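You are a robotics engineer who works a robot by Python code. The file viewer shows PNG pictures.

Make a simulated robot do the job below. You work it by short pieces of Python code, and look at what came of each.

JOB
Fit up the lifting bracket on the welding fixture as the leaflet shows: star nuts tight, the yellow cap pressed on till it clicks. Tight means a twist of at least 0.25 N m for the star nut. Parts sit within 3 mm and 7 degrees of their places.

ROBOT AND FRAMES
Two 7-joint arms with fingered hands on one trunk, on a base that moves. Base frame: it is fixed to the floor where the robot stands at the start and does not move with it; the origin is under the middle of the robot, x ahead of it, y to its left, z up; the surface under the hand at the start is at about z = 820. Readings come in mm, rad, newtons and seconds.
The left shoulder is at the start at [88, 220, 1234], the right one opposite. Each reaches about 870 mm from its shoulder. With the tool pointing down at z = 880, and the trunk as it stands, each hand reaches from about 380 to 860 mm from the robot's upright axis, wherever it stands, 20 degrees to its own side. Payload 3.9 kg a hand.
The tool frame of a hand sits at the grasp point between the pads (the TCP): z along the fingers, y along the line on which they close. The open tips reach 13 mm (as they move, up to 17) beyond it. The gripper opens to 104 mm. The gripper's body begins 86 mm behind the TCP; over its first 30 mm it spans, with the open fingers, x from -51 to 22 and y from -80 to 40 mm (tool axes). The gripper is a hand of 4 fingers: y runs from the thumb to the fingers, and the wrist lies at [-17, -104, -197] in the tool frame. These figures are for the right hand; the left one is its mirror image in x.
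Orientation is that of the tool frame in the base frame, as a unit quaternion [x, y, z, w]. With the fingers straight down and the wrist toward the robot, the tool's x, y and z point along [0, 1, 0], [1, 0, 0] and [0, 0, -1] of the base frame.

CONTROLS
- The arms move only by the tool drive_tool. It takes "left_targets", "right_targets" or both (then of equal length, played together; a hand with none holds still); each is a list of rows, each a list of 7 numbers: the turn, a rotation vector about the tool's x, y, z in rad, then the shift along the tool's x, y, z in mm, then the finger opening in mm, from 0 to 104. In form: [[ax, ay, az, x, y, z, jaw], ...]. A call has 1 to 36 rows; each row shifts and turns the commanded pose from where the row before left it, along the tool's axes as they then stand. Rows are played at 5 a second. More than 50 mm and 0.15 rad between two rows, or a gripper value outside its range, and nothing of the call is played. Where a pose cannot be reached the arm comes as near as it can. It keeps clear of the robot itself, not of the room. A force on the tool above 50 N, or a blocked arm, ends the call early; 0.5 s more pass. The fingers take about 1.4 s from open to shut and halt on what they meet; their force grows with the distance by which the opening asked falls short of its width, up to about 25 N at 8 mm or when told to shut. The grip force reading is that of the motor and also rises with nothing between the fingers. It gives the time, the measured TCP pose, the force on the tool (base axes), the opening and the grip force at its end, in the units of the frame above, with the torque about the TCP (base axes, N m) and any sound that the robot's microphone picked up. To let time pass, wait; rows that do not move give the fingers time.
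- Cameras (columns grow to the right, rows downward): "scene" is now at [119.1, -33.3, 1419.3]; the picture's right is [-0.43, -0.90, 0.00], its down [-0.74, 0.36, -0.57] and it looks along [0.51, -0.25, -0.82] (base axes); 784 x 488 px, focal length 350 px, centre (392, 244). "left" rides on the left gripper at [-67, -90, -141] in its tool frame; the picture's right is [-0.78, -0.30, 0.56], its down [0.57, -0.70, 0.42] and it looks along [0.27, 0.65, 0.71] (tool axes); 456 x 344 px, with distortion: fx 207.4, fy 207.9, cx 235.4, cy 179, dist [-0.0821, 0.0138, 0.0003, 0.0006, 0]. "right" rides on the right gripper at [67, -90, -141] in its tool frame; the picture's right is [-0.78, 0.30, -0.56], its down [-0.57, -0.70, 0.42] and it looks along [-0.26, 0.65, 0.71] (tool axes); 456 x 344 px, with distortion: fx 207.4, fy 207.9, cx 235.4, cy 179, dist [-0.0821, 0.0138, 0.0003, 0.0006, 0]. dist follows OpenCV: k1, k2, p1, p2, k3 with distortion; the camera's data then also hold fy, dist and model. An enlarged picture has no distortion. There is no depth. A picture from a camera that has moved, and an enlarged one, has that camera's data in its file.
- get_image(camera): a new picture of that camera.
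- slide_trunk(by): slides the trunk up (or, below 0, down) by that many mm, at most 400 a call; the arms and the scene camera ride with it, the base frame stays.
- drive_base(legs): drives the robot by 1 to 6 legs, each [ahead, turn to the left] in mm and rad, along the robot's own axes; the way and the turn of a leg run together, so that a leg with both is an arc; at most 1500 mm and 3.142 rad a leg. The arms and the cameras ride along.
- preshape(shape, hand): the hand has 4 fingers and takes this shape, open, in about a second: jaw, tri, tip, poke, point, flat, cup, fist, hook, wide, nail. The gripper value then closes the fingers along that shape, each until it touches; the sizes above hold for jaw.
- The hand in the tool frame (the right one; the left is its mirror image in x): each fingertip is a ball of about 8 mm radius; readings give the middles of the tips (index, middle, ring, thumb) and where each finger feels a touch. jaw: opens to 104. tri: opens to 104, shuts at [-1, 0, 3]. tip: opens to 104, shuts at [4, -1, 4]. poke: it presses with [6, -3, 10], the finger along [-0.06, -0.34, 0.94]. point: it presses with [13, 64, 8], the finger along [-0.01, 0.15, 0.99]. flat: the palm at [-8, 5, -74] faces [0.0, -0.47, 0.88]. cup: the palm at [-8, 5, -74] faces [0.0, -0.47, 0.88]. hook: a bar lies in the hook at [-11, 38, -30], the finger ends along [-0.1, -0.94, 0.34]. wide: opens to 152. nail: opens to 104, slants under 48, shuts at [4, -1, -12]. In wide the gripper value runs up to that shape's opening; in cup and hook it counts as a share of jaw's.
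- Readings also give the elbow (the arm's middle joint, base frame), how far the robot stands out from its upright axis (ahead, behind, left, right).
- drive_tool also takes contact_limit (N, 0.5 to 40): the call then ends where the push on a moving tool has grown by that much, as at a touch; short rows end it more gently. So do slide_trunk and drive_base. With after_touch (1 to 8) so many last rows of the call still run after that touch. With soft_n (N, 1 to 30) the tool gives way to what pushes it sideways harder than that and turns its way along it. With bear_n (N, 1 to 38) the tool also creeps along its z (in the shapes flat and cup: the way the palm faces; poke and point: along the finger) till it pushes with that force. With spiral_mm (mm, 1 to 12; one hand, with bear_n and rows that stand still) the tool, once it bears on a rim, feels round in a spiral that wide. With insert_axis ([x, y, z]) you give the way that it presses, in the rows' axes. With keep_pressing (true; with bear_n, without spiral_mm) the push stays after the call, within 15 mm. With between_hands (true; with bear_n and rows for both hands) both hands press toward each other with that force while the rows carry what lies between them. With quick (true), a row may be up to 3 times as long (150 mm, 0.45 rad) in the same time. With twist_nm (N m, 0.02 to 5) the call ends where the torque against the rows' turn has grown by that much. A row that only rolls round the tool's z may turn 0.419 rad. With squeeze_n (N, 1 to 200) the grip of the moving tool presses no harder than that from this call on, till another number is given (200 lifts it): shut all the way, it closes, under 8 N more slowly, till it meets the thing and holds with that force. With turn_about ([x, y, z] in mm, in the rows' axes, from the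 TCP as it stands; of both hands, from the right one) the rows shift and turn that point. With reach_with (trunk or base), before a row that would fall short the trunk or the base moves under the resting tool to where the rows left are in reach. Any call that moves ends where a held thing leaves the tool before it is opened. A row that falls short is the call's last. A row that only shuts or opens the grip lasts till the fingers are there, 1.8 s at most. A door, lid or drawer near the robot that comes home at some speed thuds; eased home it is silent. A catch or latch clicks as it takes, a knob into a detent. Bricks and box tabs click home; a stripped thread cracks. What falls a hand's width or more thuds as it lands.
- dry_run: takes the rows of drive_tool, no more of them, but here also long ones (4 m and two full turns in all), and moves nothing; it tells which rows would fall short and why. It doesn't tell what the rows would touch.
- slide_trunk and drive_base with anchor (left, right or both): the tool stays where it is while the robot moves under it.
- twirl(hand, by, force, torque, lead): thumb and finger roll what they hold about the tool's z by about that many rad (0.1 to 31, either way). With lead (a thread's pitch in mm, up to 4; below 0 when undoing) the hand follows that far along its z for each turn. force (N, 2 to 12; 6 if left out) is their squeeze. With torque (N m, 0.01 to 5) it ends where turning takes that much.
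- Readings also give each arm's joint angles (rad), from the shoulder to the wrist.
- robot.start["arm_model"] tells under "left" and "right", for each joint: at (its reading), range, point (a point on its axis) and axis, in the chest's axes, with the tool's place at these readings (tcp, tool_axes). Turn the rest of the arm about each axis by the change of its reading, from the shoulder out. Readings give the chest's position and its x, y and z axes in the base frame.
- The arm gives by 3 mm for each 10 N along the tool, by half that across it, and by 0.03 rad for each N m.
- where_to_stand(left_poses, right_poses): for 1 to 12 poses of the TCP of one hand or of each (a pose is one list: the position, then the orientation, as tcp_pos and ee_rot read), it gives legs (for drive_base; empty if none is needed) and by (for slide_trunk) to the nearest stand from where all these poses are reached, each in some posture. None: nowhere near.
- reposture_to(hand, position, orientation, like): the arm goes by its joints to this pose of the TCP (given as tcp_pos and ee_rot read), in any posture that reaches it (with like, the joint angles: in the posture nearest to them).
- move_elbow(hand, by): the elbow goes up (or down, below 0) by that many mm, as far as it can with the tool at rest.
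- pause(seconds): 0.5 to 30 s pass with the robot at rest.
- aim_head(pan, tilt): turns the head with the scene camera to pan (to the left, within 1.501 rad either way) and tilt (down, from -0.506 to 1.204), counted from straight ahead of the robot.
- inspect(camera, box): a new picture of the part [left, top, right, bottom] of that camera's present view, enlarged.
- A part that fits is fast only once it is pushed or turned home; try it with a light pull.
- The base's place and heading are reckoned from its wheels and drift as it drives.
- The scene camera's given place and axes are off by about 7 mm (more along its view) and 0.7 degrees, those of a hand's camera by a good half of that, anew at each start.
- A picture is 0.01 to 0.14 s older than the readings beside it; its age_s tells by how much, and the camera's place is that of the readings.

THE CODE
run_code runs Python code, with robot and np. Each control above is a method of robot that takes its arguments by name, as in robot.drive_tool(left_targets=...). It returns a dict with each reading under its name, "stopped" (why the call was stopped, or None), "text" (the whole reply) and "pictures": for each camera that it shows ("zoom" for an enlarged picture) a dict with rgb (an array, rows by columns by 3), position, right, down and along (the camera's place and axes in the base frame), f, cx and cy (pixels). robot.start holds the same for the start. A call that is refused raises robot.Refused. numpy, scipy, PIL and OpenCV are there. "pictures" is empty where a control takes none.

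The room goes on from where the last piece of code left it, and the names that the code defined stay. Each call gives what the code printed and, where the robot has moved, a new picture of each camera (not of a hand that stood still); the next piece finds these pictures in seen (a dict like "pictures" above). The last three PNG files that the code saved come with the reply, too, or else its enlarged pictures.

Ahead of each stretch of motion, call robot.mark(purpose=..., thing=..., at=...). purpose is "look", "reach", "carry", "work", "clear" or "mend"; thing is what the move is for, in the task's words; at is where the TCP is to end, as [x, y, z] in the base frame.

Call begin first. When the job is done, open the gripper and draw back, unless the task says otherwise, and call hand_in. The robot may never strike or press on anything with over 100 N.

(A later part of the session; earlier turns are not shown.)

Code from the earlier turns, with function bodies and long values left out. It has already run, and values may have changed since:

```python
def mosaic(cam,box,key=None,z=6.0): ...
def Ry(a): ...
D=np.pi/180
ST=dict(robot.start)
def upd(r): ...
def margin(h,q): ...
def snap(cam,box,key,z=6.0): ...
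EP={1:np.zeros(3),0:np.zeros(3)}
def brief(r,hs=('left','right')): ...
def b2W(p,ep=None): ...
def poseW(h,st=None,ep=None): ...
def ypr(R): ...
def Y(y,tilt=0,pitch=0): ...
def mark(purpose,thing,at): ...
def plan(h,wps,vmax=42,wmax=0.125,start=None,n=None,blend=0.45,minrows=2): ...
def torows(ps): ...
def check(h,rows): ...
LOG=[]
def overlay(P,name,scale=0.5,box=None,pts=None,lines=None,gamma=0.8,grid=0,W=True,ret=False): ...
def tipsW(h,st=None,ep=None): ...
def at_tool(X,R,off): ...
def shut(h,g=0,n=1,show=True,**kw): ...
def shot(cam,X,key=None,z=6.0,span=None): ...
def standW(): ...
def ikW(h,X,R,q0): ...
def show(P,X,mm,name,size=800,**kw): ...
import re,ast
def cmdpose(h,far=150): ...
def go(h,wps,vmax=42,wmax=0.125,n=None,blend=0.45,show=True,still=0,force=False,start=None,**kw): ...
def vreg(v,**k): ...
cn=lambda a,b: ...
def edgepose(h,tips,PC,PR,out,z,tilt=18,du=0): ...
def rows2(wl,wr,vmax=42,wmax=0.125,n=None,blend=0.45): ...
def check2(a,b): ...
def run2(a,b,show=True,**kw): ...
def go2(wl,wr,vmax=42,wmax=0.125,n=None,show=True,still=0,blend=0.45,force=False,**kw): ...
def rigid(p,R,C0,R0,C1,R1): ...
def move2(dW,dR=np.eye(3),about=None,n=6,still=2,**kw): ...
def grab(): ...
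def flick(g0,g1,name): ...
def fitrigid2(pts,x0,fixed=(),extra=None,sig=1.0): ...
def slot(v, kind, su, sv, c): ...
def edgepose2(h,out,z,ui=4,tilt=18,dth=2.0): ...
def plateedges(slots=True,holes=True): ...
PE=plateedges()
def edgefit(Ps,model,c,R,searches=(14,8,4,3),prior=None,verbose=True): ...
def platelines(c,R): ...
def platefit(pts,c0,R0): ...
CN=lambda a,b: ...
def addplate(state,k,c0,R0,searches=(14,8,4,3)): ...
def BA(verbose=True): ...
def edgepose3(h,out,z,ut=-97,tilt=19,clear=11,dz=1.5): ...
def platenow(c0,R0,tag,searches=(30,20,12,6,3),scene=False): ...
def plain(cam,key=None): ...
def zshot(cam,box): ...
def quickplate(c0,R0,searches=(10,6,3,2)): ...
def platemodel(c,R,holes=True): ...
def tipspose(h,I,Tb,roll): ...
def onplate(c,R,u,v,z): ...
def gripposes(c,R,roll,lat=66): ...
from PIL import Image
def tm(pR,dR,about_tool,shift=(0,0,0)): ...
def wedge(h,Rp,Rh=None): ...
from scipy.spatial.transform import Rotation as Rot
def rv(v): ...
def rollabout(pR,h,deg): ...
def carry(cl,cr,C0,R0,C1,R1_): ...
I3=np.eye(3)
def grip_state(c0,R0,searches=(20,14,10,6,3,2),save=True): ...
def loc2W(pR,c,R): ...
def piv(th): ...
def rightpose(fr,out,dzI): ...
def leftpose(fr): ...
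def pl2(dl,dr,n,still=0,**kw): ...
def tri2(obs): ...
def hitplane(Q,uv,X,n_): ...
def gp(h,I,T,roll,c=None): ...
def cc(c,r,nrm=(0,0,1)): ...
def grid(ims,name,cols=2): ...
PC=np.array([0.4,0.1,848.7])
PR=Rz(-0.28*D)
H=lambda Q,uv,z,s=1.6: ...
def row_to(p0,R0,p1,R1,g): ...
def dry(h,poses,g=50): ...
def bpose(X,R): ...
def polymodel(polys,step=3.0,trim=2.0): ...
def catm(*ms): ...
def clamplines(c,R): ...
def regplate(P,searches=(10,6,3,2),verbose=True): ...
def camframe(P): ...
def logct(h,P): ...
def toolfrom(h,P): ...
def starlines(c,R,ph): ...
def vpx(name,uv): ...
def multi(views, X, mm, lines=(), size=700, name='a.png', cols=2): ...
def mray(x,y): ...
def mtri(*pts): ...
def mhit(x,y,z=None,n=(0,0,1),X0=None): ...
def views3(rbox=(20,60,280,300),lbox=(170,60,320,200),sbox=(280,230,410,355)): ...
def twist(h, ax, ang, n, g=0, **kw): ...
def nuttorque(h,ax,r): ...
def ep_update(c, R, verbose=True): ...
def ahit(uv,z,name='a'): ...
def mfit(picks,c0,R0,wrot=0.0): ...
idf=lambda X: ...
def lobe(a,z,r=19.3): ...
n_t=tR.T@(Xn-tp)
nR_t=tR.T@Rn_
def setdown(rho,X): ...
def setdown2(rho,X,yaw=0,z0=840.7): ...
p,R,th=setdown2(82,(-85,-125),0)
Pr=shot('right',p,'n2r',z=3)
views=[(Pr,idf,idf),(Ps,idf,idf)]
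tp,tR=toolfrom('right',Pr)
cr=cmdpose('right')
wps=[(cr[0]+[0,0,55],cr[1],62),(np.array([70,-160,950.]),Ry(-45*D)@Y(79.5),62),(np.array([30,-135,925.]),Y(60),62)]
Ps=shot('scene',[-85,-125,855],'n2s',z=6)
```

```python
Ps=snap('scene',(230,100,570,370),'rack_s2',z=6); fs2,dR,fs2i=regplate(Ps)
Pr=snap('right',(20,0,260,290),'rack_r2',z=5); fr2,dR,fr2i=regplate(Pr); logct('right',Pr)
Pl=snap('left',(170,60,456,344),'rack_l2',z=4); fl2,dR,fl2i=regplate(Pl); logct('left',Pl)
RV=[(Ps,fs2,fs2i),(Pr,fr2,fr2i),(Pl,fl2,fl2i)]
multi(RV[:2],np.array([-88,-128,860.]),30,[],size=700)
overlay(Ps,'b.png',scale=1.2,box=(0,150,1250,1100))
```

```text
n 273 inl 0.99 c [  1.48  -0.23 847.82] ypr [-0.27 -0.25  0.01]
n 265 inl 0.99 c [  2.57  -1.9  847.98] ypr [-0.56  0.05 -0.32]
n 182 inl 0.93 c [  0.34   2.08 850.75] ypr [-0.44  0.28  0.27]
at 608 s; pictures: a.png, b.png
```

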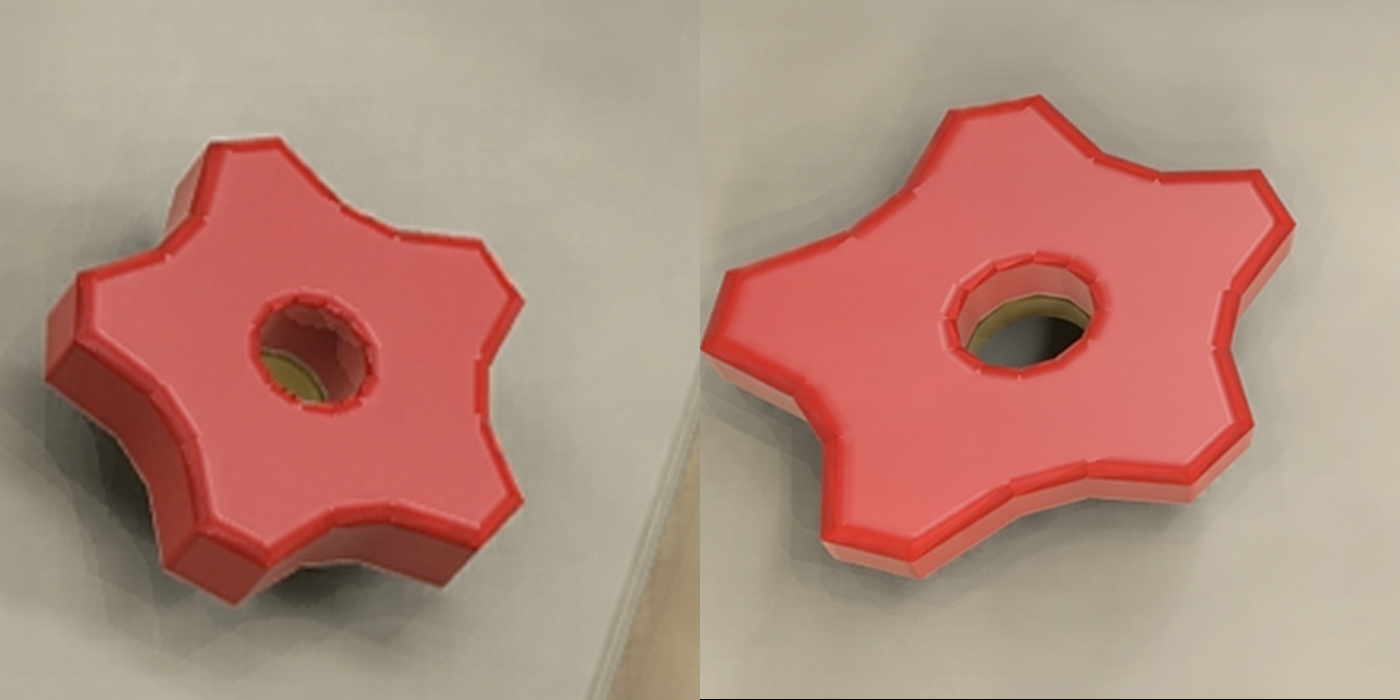

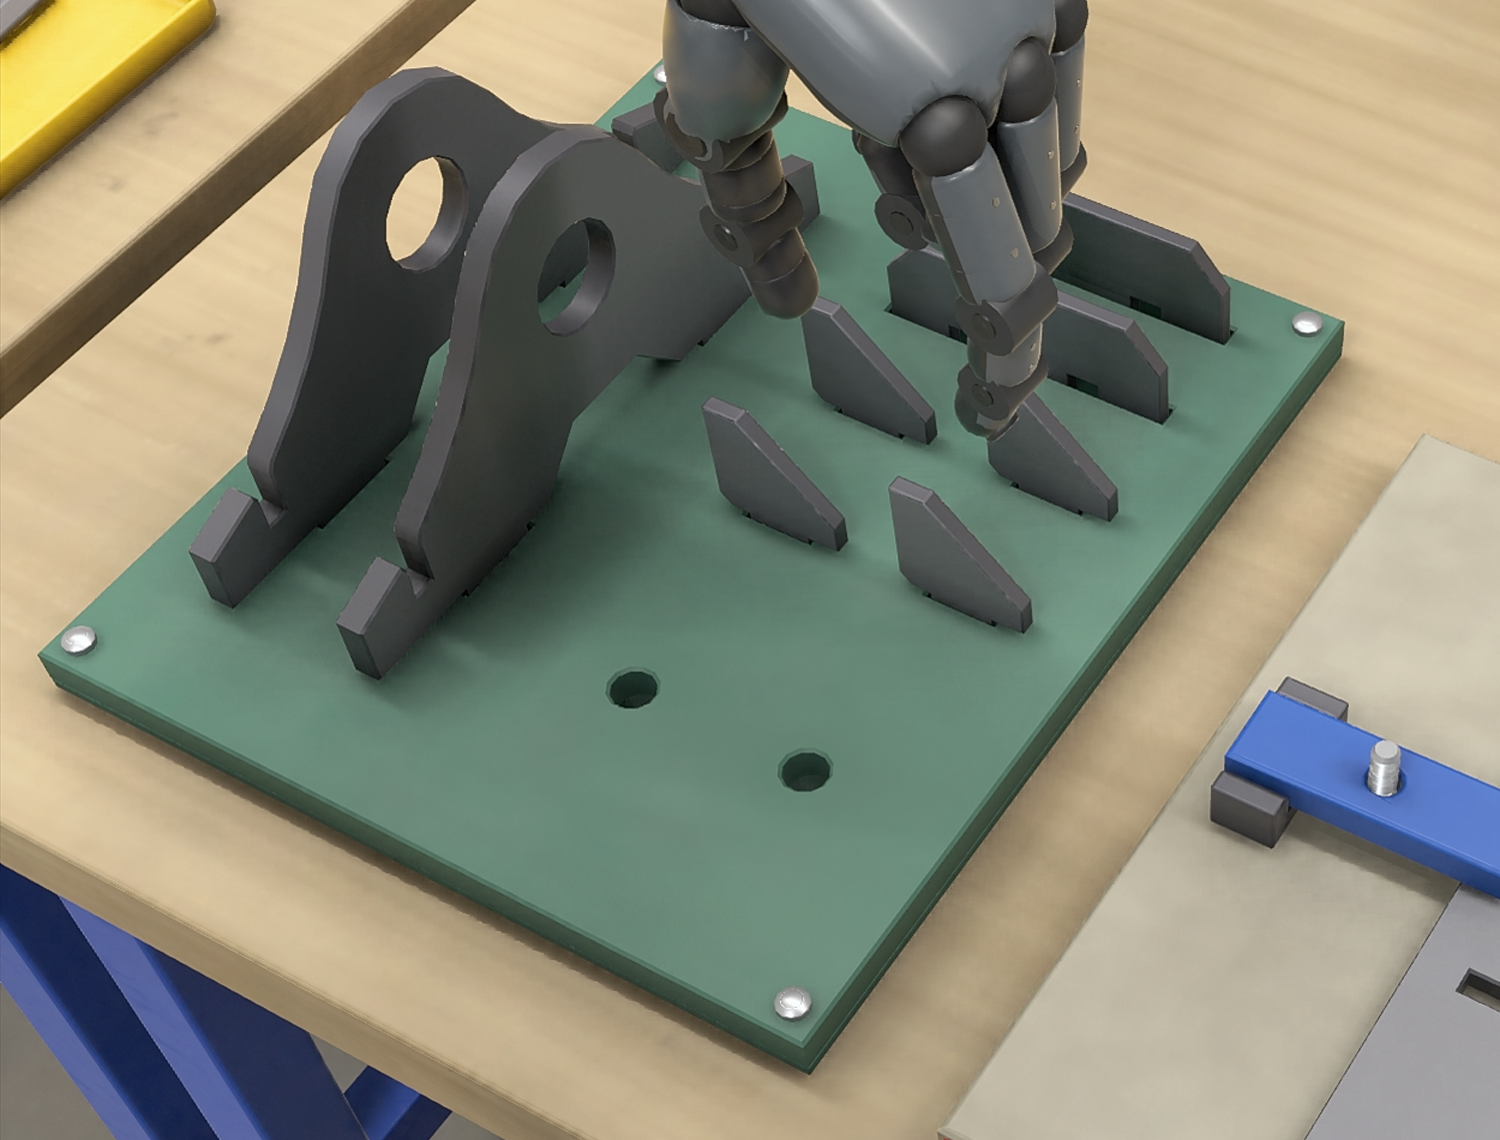

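```python
N2,e=mtri((314,351),(1026,315)); print(N2,e)
an=[]
for uv in [(245,141),(503,270),(500,522),(238,536),(81,303)]:
    d=mhit(*uv,N2[2]-0.5)-N2; an.append(np.degrees(np.arctan2(d[1],d[0]))%72)
print(np.round(an,1))
mark('reach','star nut',N2)
r=robot.drive_base(legs=[[0,-0.58]],anchor='both'); upd(r); brief(r); print(r['robot x, y, heading'],r['chest position'])
EP[3]=EP[2].copy(); EPOCH=3
Ps=snap('scene',(230,200,440,400),'v_scene',z=6); cs,Rs=edgefit([Ps],PE,PC,PR,(30,20,10,6,3,2))[:2]
Pr=snap('right',(20,40,260,290),'v_right',z=3); cr_,Rr_=edgefit([Pr],PE,cs,Rs,(20,10,6,3,2))[:2]
Pl=snap('left',(170,60,320,200),'v_left',z=6); cl_,Rl_=edgefit([Pl],PE,cs,Rs,(20,10,6,3,2))[:2]
ep_update((cs+cl_+cr_)/3-[0.6,-0.2,0],Rot.from_matrix([Rs,Rl_,Rr_]).mean().as_matrix())
print(standW())
```

```text
[ -90.06 -125.22  860.89] [0.01 0.01]
[34.9 33.9 34.1 34.5 34. ]
t 613.4 stopped: None
left W [ -4.27 245.16 965.4 ] yaw/tilt [-90.53   0.07   0.25] F [-0.54 -0.84 -0.3 ] T [0.02 0.01 0.01] gap 50.0 grip 0.0
   tips [[-10.2, 32.3, 4.8], [10.1, -3.7, -45.7], [29.4, -6.6, -54.1], [0.1, -34.6, 3.3]] q [0.672, 1.782, -0.838, 1.827, 2.409, -1.19, -1.443]
right W [  30.62 -135.53  924.1 ] yaw/tilt [59.73 -0.15  0.05] F [ 0.21  0.29 -0.3 ] T [ 0.    0.   -0.03] gap 64.1 grip 0.1
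   tips [[10.1, 37.7, 3.1], [-10.5, -3.1, -46.5], [-29.5, -7.1, -53.7], [-0.1, -40.6, 2.6]] q [0.721, 0.726, -0.862, 2.039, 0.99, -1.154, 0.099]
[-4.9, -157.8, -0.421] [-5.7, -158.8, 1206.4]
n 272 inl 1.00 c [  2.11  -3.9  848.4 ] ypr [-0.65 -0.23  0.02]
n 267 inl 0.97 c [  2.77  -4.12 847.95] ypr [-0.76 -0.04  0.04]
n 175 inl 0.95 c [  1.11  -3.61 849.02] ypr [-0.72  0.12  0.01]
EP [-0.51 -0.36  3.48]
((np.float64(-480.4186124151649), np.float64(-109.94633149341986), np.float64(-0.059960832701972125)), np.float64(1206.4))
at 613 s; pictures: scene, 3603_zoom.png, 3604_zoom.png, 3605_zoom.png
```

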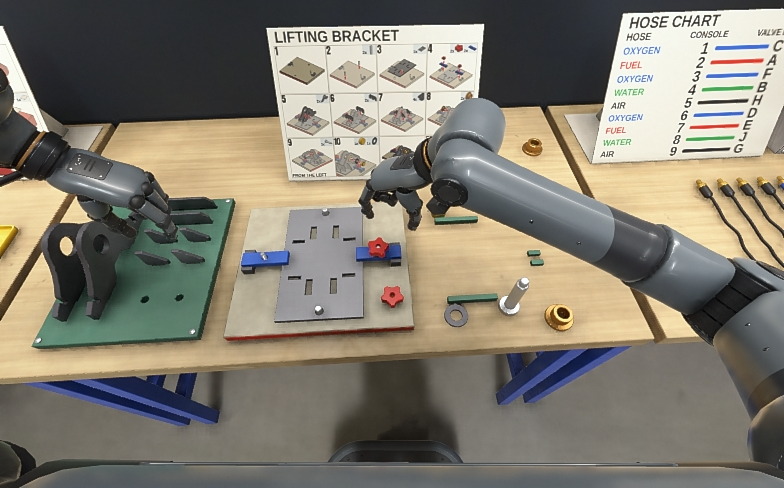

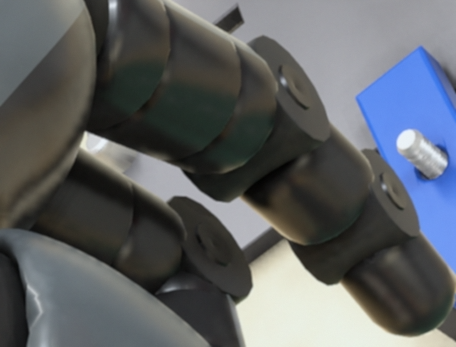

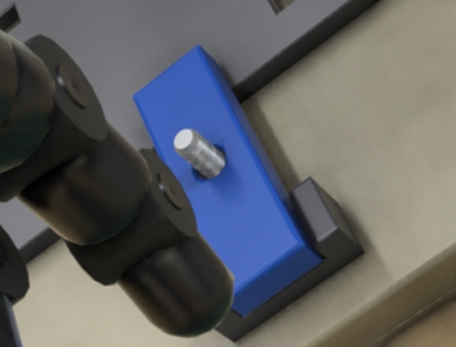

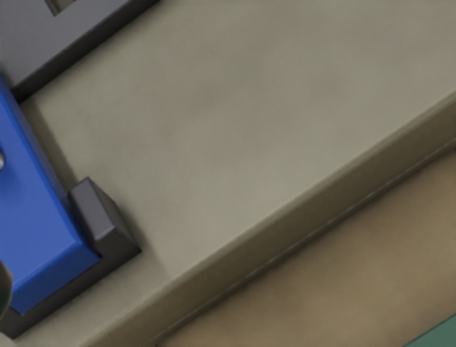

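```python
P=snap('scene',[0,0,784,488],'s_all',z=2)
overlay(P,'a.png',1.0,None) if False else None
Image.fromarray(P['rgb']).save('a.png')
print(P['rgb'].shape)
for h in ('left','right'): print(h,poseW(h)[0],ypr(poseW(h)[1]),ST[h+'_joint angles'])
import inspect as _i
```

```text
(976, 1568, 3)
left [ -7.15 248.89 965.4 ] [-90.1    0.07   0.25] [0.672, 1.782, -0.838, 1.827, 2.409, -1.19, -1.443]
right [  30.62 -131.53  924.1 ] [60.17 -0.15  0.05] [0.721, 0.726, -0.862, 2.039, 0.99, -1.154, 0.099]
at 613 s; pictures: a.png
```

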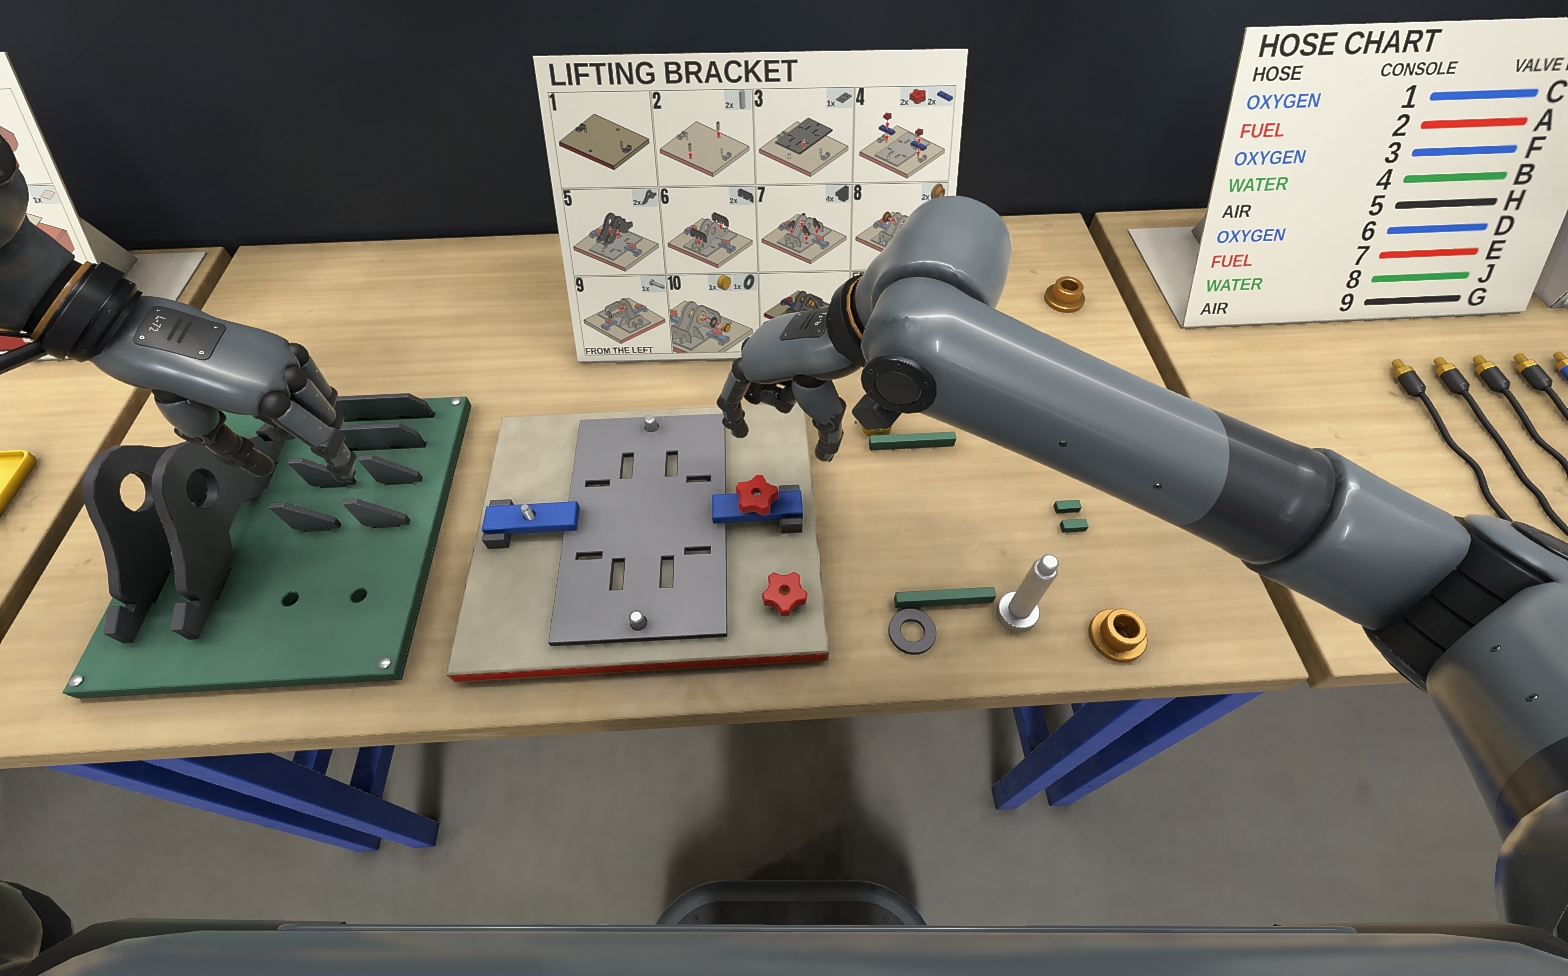

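```python
print(N2)
Ps=snap('scene',[270,200,420,350],'v_scene',z=6); f,dR,fi=regplate(Ps)
show(Ps,fi(np.array([-90.1,-125.2,860.9])),40,'a.png',size=700,lines=[fi(l) for l in starlines(np.array([-90.1,-125.2,860.9]),I3,34.3)])
show(Ps,fi(np.array([0,105,870])),50,'b.png',size=700,lines=[fi(cc([0,105,874],4))])
grid([Image.open('a.png'),Image.open('b.png')],'a.png',2)
for l in LOG[-45:]: print(l)
```

```text
[ -90.06 -125.22  860.89]
n 272 inl 1.00 c [  1.11  -0.13 848.39] ypr [-0.22 -0.22  0.  ]
('right', {}, 50.8, None)
('right', {'contact_limit': 2.0}, 88.5, "stopped in row 5 (right hand): the force on the tool changed by as much as was asked; the commanded pose now lies on the row's line, as far along as the tool got")
('left', {'contact_limit': 2.0}, 90.3, "stopped in row 6 (left hand): the force on the tool changed by as much as was asked; the commanded pose now lies on the row's line, as far along as the tool got")
('right', {'contact_limit': 2.0}, 101.0, "stopped in row 5 (right hand): the force on the tool changed by as much as was asked; the commanded pose now lies on the row's line, as far along as the tool got")
('left', {'contact_limit': 2.0}, 102.8, "stopped in row 7 (left hand): the force on the tool changed by as much as was asked; the commanded pose now lies on the row's line, as far along as the tool got")
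('right', {'contact_limit': 2.0}, 169.5, "stopped in row 6 (right hand): the force on the tool changed by as much as was asked; the commanded pose now lies on the row's line, as far along as the tool got")
('left', {'contact_limit': 2.0}, 171.5, "stopped in row 8 (left hand): the force on the tool changed by as much as was asked; the commanded pose now lies on the row's line, as far along as the tool got")
('right', {}, 367.7, None)
('right', {'contact_limit': 3}, 368.5, None)
('right', {'squeeze_n': 14}, 369.2, None)
('right', {}, 371.1, None)
('right', {}, 373.5, None)
('right', {'squeeze_n': 14}, 375.8, None)
('right', {}, 377.1, None)
('right', {}, 379.4, None)
('right', {'contact_limit': 4}, 381.5, "stopped in row 8 (right hand): the force on the tool changed by as much as was asked; the commanded pose now lies on the row's line, as far along as the tool got")
('right', {'contact_limit': 7}, 382.8, None)
('right', {}, 385.1, None)
('right', {}, 387.8, None)
('right', {}, 390.2, None)
('right', {'squeeze_n': 9}, 392.6, None)
('right', {}, 394.6, None)
('right', {'contact_limit': 3}, 396.7, "stopped in row 8 (right hand): the force on the tool changed by as much as was asked; the commanded pose now lies on the row's line, as far along as the tool got")
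('right', {}, 489.4, None)
('right', {}, 541.5, None)
('right', {'squeeze_n': 25}, 543.9, None)
('right', {'twist_nm': 0.35}, 546.0, 'stopped in row 8 (right hand): the torque grew by the amount asked; the commanded pose is now the measured one')
('right', {}, 548.0, None)
('right', {}, 552.6, None)
('right', {}, 569.0, None)
('right', {'contact_limit': 2.5}, 571.3, "stopped in row 8 (right hand): the force on the tool changed by as much as was asked; the commanded pose now lies on the row's line, as far along as the tool got")
('right', {'squeeze_n': 14}, 573.8, None)
('right', {}, 575.2, None)
('right', {}, 580.5, None)
('right', {'contact_limit': 6}, 582.1, "stopped in row 6 (right hand): the force on the tool changed by as much as was asked; the commanded pose now lies on the row's line, as far along as the tool got")
('right', {'contact_limit': 12}, 584.4, None)
('right', {}, 586.9, None)
('right', {}, 590.1, None)
('right', {}, 592.1, None)
('right', {'contact_limit': 3}, 593.8, None)
('right', {'squeeze_n': 7}, 596.5, None)
('right', {}, 600.2, None)
('right', {'contact_limit': 2.5}, 602.2, "stopped in row 6 (right hand): the force on the tool changed by as much as was asked; the commanded pose now lies on the row's line, as far along as the tool got")
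('right', {}, 604.2, None)
('right', {}, 607.9, None)
at 613 s; pictures: b.png, a.png
```

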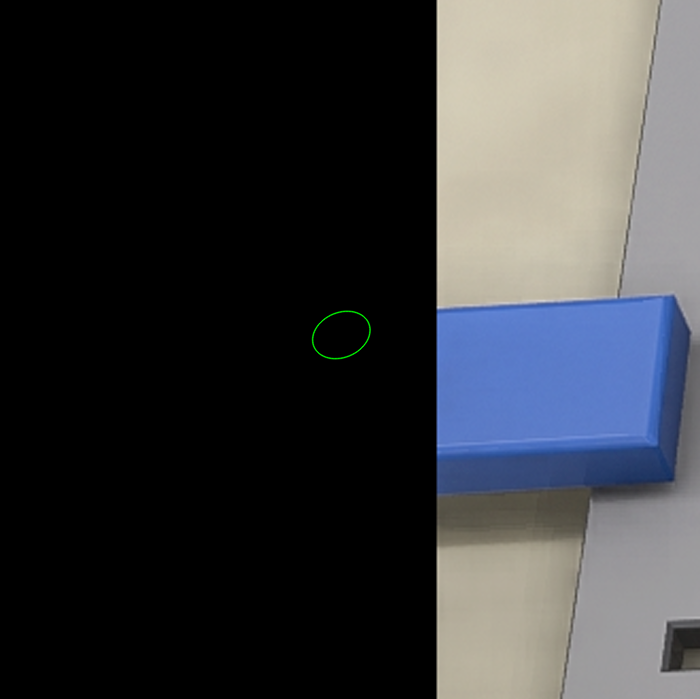

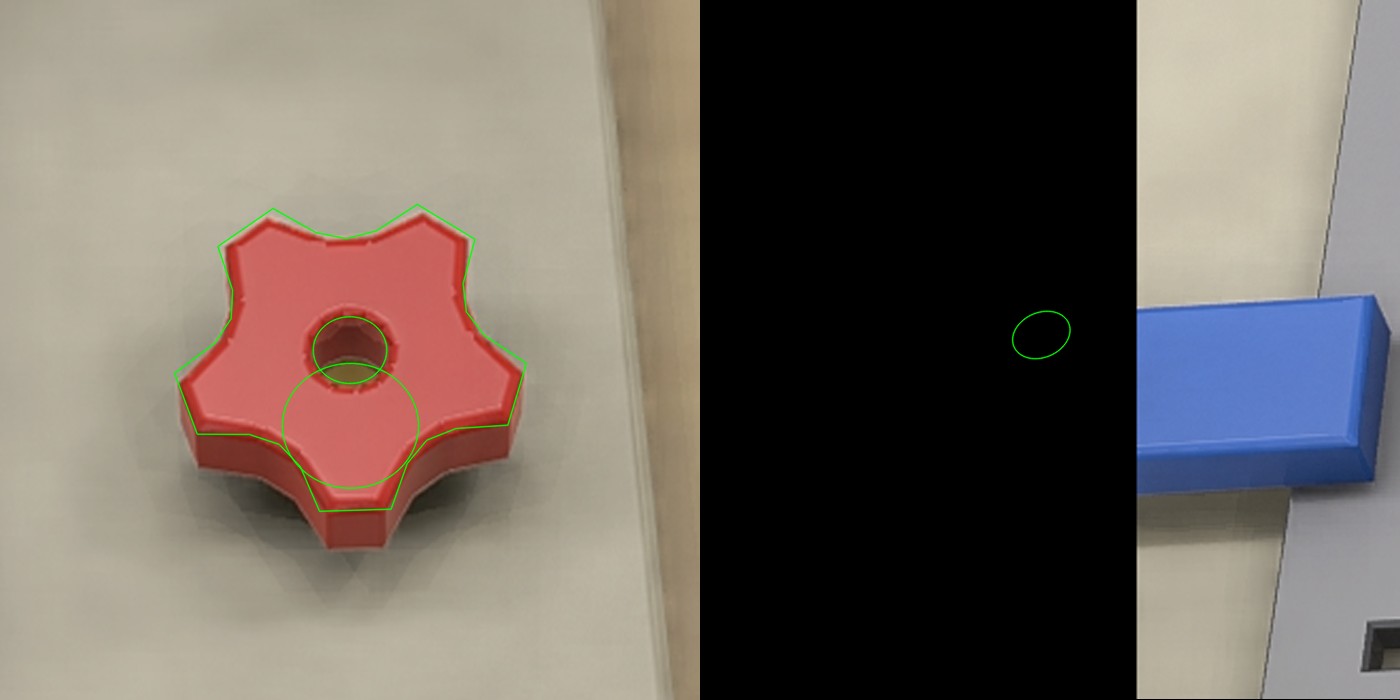

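```python
PL=snap('left',[0,0,456,344],'rack_l3',z=4); logct('left',PL)
PS=snap('scene',[20,170,420,370],'rack_s3',z=6)
overlay(PL,'a.png',0.8); overlay(PS,'b.png',0.7,(20*6,170*6,260*6,370*6))
q=np.array(ST['right_joint angles'])
print([j['range'] for j in robot.start['arm_model']['right']['joints']] if 'joints' in robot.start['arm_model']['right'] else robot.start['arm_model']['right'].keys())
for sgn in (1,-1):
    q=np.array(ST['right_joint angles'])
    for y in range(60,60+sgn*181,sgn*20):
        q,ok=ikW('right',[0,105,880],Y(y),q); print(y,ok,np.round(q,2),'m %.2f'%margin('right',q).min())
```

```text
dict_keys(['at', 'range', 'point', 'axis', 'slides', 'tcp', 'tool_axes'])
60 True [ 0.94  0.1  -1.18  1.54  0.66 -1.08  0.41] m 0.50
80 True [ 1.03  0.13 -1.16  1.47  1.02 -1.01 -0.04] m 0.53
100 True [ 1.13  0.09 -1.13  1.31  1.37 -1.06 -0.55] m 0.49
120 True [ 1.23 -0.04 -1.08  1.03  1.61 -1.24 -1.03] m 0.37
140 True [ 1.43 -0.3  -1.    0.48  1.74 -1.47 -1.57] m 0.10
160 False [ 1.42 -0.31 -0.88  0.48  1.57 -1.68 -1.81] m 0.09
180 False [ 1.45 -0.28 -0.96  0.48  1.58 -1.81 -2.07] m 0.12
200 False [ 1.51 -0.27 -1.06  0.48  1.59 -1.91 -2.35] m 0.09
220 False [ 1.56 -0.29 -1.19  0.48  1.59 -1.98 -2.64] m 0.03
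240 False [ 1.61 -0.37 -1.34  0.48  1.58 -1.98 -2.88] m 0.03
60 True [ 0.94  0.1  -1.18  1.54  0.66 -1.08  0.41] m 0.50
40 True [ 0.88  0.04 -1.2   1.54  0.38 -1.23  0.8 ] m 0.44
20 True [ 0.85 -0.07 -1.21  1.47  0.19 -1.41  1.12] m 0.34
0 True [ 0.85 -0.2  -1.2   1.33  0.08 -1.59  1.4 ] m 0.20
-20 True [ 0.87 -0.35 -1.16  1.13  0.02 -1.75  1.66] m 0.05
-40 True [ 1.19 -0.37 -1.32  0.97  0.51 -1.85  2.13] m 0.03
-60 False [ 1.59 -0.37 -1.61  0.88  1.26 -1.76  2.57] m 0.03
-80 False [ 1.52 -0.37 -1.45  0.77  1.26 -1.9   2.85] m 0.03
-100 False [ 1.78 -0.37 -1.8   0.67  1.96 -1.74  2.97] m 0.03
-120 False [ 1.88 -0.37 -2.1   0.49  2.53 -1.74  2.97] m 0.03
at 613 s; pictures: a.png, b.png
```

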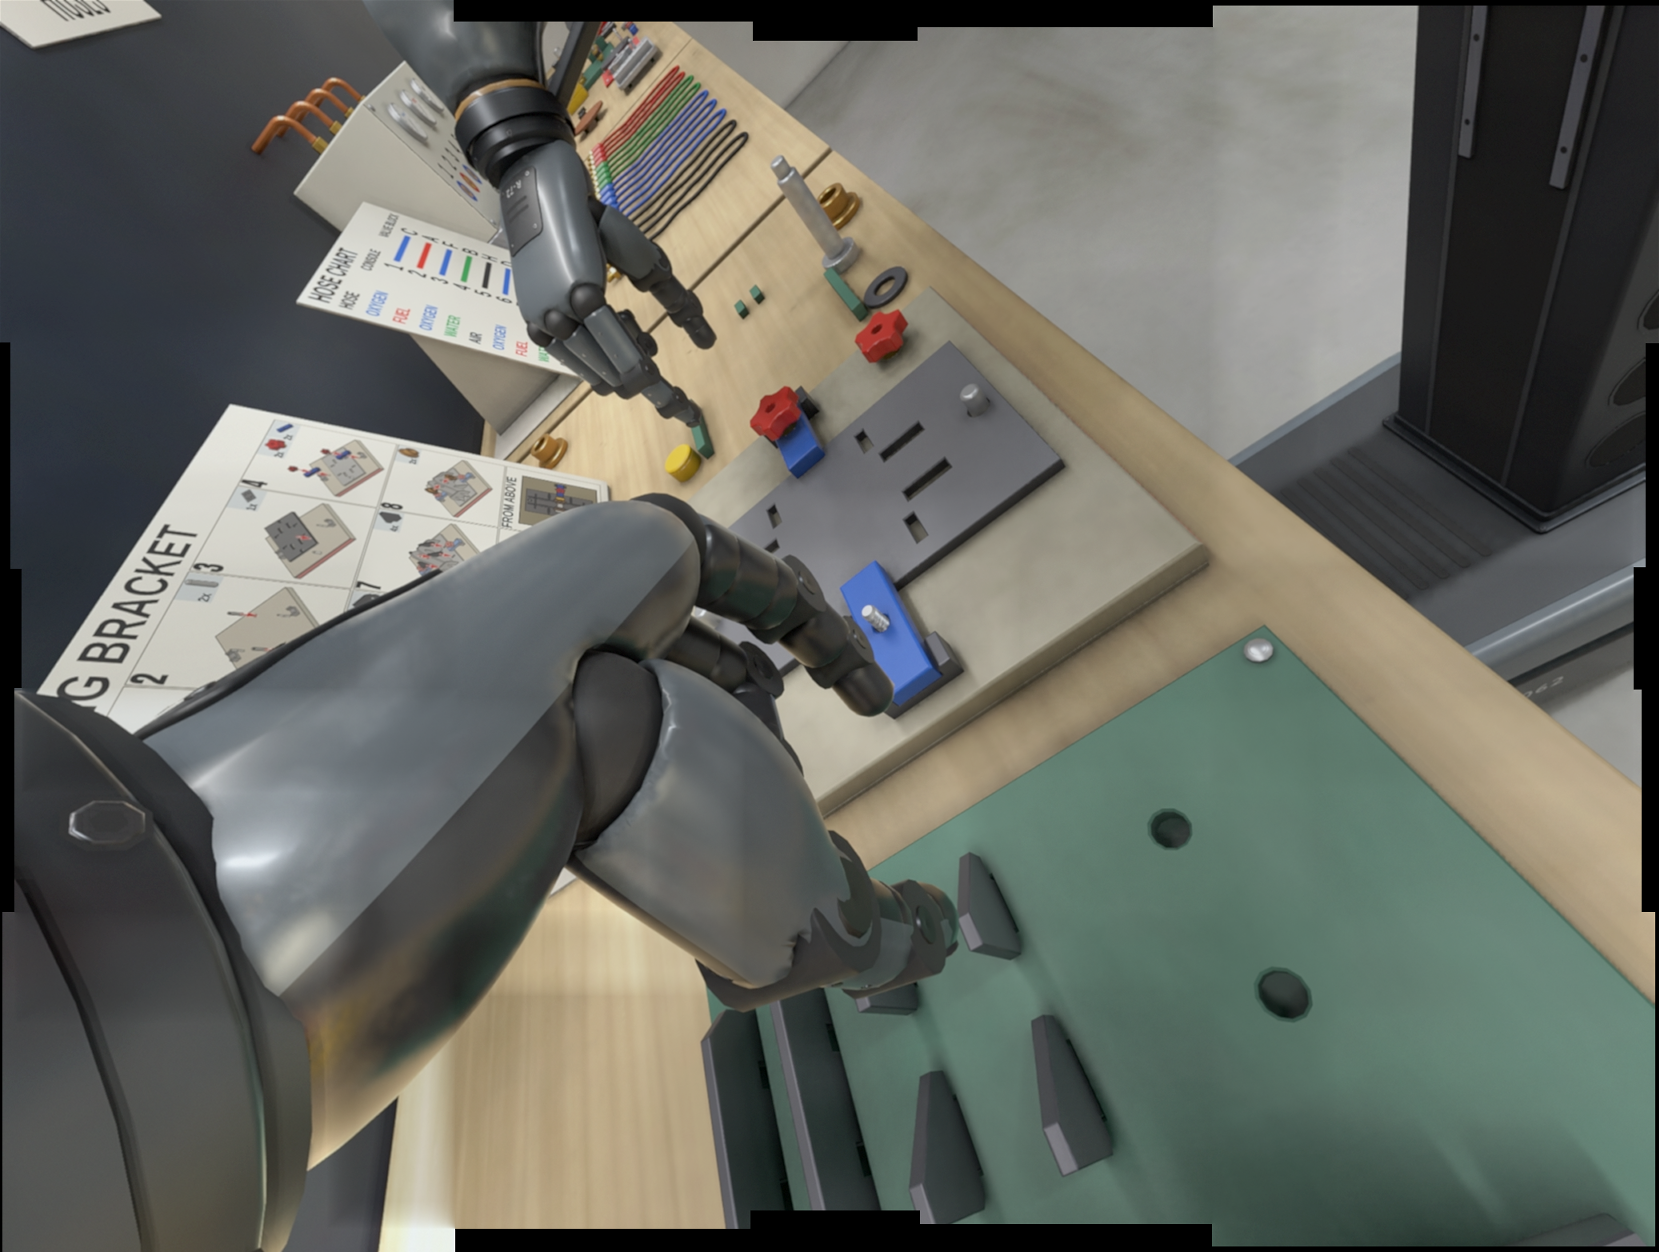

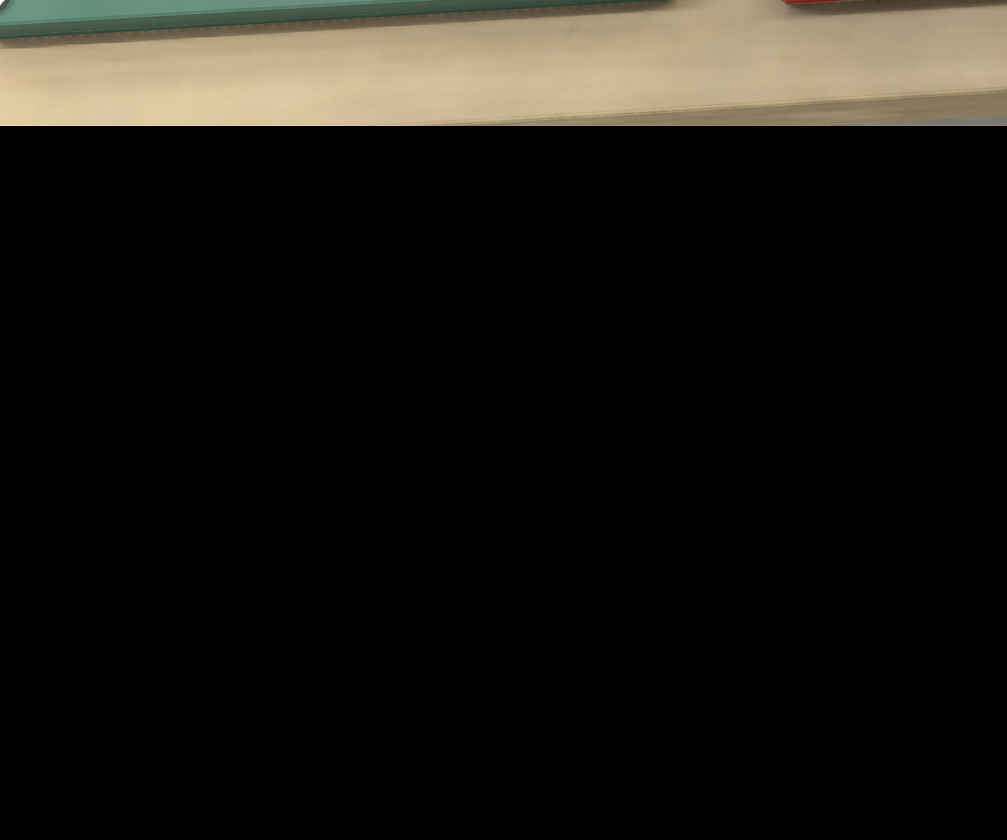

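```python
print(ST['right_fingertips'],ST['right_finger_gap'],ST['left_fingertips'],ST['left_finger_gap'])
def tipsat(h,g):
    t=robot.dry_run(**{h+'_targets':[[0,0,0,0,0,0,float(g)]]})['text']
    m=re.search(h+r' fingertips at the last pose[^:]*: (\[\[.*?\]\])',t); B=np.array(ast.literal_eval(m.group(1)),float)
    p,R=cmdpose(h)[:2]
    return np.array([(b2W(b)-p)@R for b in B]),t
for g in (80,64,52,34): print(g,np.round(tipsat('right',g)[0],1).tolist())
print(tipsat('right',34)[1])
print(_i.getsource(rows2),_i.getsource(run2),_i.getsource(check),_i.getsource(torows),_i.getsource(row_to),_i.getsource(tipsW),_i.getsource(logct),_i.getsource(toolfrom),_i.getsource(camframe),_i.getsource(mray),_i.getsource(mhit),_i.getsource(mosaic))
```

```text
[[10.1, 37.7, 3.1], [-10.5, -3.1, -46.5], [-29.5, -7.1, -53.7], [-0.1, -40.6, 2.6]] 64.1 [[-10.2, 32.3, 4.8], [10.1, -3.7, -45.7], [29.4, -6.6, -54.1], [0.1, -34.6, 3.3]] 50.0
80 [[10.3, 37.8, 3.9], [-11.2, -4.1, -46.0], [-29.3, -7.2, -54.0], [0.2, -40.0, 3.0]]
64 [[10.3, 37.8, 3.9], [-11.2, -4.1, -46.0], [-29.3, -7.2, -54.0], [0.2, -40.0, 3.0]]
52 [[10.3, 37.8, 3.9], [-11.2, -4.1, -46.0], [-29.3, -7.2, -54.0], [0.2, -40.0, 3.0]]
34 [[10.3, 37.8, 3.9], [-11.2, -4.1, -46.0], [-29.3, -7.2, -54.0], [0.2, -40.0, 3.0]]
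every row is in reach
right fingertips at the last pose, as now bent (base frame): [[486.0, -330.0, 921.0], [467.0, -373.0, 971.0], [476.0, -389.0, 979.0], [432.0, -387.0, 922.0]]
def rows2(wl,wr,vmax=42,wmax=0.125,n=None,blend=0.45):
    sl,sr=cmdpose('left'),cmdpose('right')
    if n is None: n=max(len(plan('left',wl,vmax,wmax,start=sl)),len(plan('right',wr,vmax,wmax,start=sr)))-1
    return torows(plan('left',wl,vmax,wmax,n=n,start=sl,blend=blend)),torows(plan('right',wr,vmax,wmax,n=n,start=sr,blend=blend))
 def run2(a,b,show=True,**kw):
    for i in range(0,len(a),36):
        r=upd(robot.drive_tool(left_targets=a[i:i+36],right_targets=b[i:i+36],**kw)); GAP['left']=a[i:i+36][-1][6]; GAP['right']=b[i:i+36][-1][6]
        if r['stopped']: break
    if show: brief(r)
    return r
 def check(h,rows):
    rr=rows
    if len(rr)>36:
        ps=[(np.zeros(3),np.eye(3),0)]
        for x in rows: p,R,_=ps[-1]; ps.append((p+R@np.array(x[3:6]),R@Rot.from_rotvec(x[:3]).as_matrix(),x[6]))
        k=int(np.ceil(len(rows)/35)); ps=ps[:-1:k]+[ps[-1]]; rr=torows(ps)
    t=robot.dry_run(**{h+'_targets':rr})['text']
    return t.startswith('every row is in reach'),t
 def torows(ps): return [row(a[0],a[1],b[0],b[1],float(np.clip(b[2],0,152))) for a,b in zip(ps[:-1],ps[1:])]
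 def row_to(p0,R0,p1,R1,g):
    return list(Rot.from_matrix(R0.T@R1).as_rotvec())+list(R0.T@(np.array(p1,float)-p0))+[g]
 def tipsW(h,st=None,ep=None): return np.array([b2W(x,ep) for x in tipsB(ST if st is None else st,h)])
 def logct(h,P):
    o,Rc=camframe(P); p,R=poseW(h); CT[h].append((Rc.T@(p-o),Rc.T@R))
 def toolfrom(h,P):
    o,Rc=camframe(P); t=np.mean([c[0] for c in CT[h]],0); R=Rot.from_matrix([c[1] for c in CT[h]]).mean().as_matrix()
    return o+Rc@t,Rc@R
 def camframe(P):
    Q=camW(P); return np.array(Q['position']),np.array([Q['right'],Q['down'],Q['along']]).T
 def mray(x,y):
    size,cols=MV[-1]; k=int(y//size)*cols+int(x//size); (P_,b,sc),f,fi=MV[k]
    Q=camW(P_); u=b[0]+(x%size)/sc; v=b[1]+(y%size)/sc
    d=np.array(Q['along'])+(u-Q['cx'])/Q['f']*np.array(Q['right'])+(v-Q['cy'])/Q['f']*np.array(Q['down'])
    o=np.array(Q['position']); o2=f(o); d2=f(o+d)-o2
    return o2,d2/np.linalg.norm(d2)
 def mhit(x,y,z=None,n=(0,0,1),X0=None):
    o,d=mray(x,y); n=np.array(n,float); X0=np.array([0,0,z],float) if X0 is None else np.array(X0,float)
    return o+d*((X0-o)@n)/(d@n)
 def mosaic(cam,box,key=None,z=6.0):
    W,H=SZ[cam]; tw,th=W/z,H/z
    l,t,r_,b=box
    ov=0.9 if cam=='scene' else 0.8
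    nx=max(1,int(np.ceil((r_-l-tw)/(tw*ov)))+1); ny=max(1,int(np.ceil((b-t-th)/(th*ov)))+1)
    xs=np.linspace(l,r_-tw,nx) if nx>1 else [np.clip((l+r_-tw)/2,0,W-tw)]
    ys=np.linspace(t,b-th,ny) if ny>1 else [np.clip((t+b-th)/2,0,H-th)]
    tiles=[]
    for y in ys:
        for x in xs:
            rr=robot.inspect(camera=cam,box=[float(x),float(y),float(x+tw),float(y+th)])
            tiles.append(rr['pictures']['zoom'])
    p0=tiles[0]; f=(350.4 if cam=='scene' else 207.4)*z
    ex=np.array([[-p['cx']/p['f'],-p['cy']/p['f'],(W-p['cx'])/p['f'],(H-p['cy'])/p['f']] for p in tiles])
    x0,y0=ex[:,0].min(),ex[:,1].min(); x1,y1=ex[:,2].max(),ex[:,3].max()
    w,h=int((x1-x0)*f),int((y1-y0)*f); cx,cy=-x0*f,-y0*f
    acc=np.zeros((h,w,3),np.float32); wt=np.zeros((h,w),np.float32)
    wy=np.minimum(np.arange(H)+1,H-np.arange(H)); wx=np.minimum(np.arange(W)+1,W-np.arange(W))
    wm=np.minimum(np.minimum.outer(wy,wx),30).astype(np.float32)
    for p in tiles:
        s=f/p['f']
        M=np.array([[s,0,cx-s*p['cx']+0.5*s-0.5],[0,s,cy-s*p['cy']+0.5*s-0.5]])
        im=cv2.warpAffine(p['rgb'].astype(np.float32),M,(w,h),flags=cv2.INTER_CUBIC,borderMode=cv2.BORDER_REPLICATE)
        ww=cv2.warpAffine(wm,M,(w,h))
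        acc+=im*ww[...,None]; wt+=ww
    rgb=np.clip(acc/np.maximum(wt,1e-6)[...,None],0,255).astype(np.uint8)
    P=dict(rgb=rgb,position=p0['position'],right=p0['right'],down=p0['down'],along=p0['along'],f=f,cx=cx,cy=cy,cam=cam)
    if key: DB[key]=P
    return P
at 613 s; pictures: scene
```

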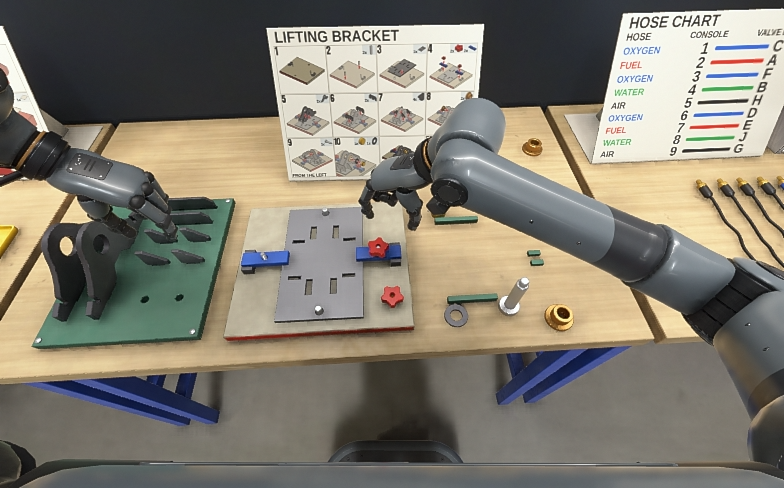

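```python
Rn=Y(59.8); OFFN=[5,0,3.8]
pg=at_tool([N2[0],N2[1],N2[2]-5],Rn,OFFN); print(pg)
mark('reach','star nut',pg)
r=go('right',[(pg+[8,0,52],Rn,54),(pg+[0,0,22],Rn,52),(pg,Rn,52)],vmax=30,still=1)
V=views3(rbox=(20,60,280,300),lbox=(170,60,320,200),sbox=(280,200,430,345))
T=tipsW('right'); print(T)
multi(V,N2,50,lines=starlines(N2,I3,34.3)+[cc(T[0],8),cc(T[3],8)],size=520,cols=3)
```

```text
[ -85.74 -127.74  859.69]
t 615.4 stopped: None
right W [ -86.6  -127.23  860.7 ] yaw/tilt [59.65  0.1   0.05] F [-0.37  0.4  -0.8 ] T [-0.01 -0.   -0.01] gap 53.3 grip 0.0
   tips [[9.9, 34.1, 3.9], [-10.5, -3.1, -46.5], [-29.5, -7.1, -53.7], [0.2, -34.7, 3.0]] q [0.431, 0.805, -1.016, 2.313, 0.625, -1.091, 0.26]
   >> right joints allow a turn about the tool's z of: [1.745, -3.84]
n 127 inl 0.94 c [ -0.33  -1.62 848.54] ypr [-0.38 -0.04 -0.27]
n 172 inl 0.96 c [  0.41   0.41 849.13] ypr [-0.31  0.14 -0.  ]
n 266 inl 0.99 c [  1.13  -0.1  848.34] ypr [-0.25 -0.23 -0.03]
[[ -77.92  -92.8   856.79]
 [ -79.01 -135.22  907.18]
 [ -64.62 -148.27  914.35]
 [-104.31 -157.07  857.73]]
at 615 s; pictures: scene, right, a.png
```

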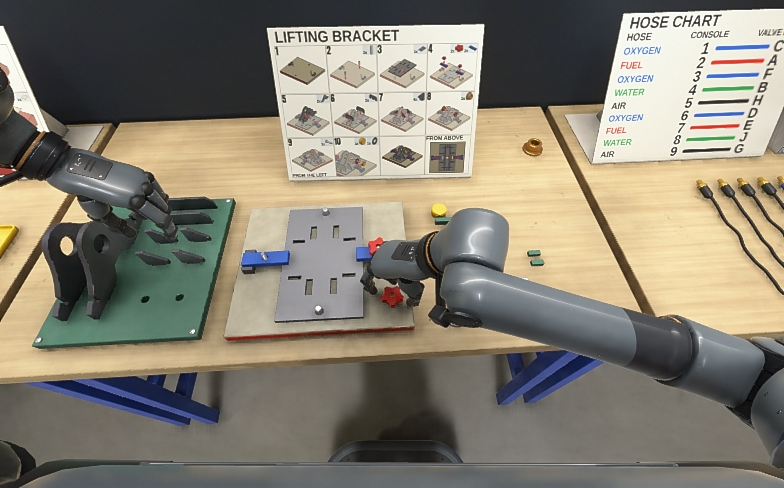

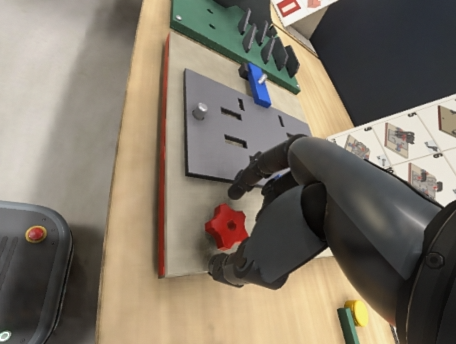

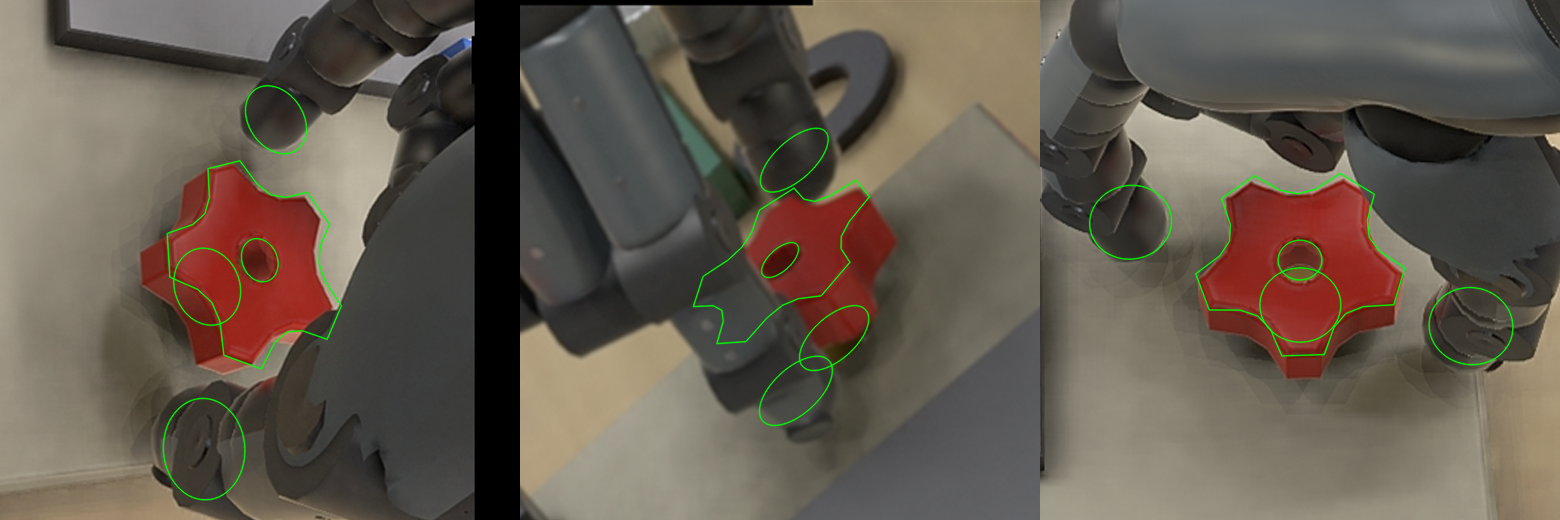

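```python
r=shut('right',0,n=6,squeeze_n=10)
assert 25<r['right_finger_gap']<38 and r['right_grip_force']>4
Rs=Y(110)
ph=at_tool([0,105,899-5],Rs,[4.8,0.5,3.8])
mark('carry','star nut',ph)
r=go('right',[(pg+[0,0,30],Rn,0),(np.array([-60,-40,918]),Y(78),0),(ph+[-4,-10,14],Rs,0),(ph,Rs,0)],vmax=32,still=1)
V=views3(rbox=(20,60,280,300),lbox=(150,60,330,230),sbox=(230,200,400,335))
T=tipsW('right'); print(T)
multi(V,[0,105,885],45,lines=[cc([0,105,874],4),cc([0,105,899],4.2),cc([0,105,899],19.3),cc([0,105,879],8)],size=520,cols=3)
```

```text
t 618.0 stopped: None
right W [ -86.21 -127.4   860.5 ] yaw/tilt [59.65  0.1   0.05] F [-0.08 -0.35 -0.1 ] T [ 0.01 -0.03  0.  ] gap 28.1 grip 10.2
   tips [[7.9, 19.3, 4.4], [-11.3, -2.5, -57.3], [-29.7, -5.7, -63.3], [-0.4, -24.9, 3.5]] q [0.433, 0.805, -1.016, 2.311, 0.627, -1.091, 0.258]
   >> left_mean force: [0.04, -0.03, 0.0]
   >> right_mean force: [0.02, -0.09, -0.09]
   >> right_touch: [[8.3, 13.8, 4.8], -, -, [1.3, -18.9, 2.7]]
   >> right joints allow a turn about the tool's z of: [1.745, -3.84]
t 621.1 stopped: None
right W [  5.07 104.8  897.9 ] yaw/tilt [109.96   0.23   0.  ] F [ 0.53 -0.55  0.1 ] T [-0.01 -0.03 -0.02] gap 25.7 grip 10.0
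   tips [[7.1, 19.5, 5.3], [-11.3, -2.5, -57.3], [-30.3, -5.5, -63.9], [0.9, -25.7, 2.3]] q [1.164, 0.017, -1.026, 1.185, 1.461, -1.21, -0.791]
   >> right_touch: [[8.5, 14.3, 4.4], -, -, [1.7, -20.5, 3.7]]
   >> right joints allow a turn about the tool's z of: [2.094, -0.349]
n 85 inl 0.99 c [  1.34   0.11 847.77] ypr [-0.34  0.28 -0.32]
n 155 inl 0.94 c [  0.46   0.22 849.16] ypr [-0.29  0.09  0.04]
n 273 inl 0.99 c [  1.24  -0.18 848.16] ypr [-0.26 -0.24 -0.04]
[[ -8.28 120.7  892.63]
 [ 16.76 106.39 955.15]
 [ 35.67 110.07 961.68]
 [ 12.99  80.34 895.6 ]]
at 621 s; pictures: scene, right, a.png
```

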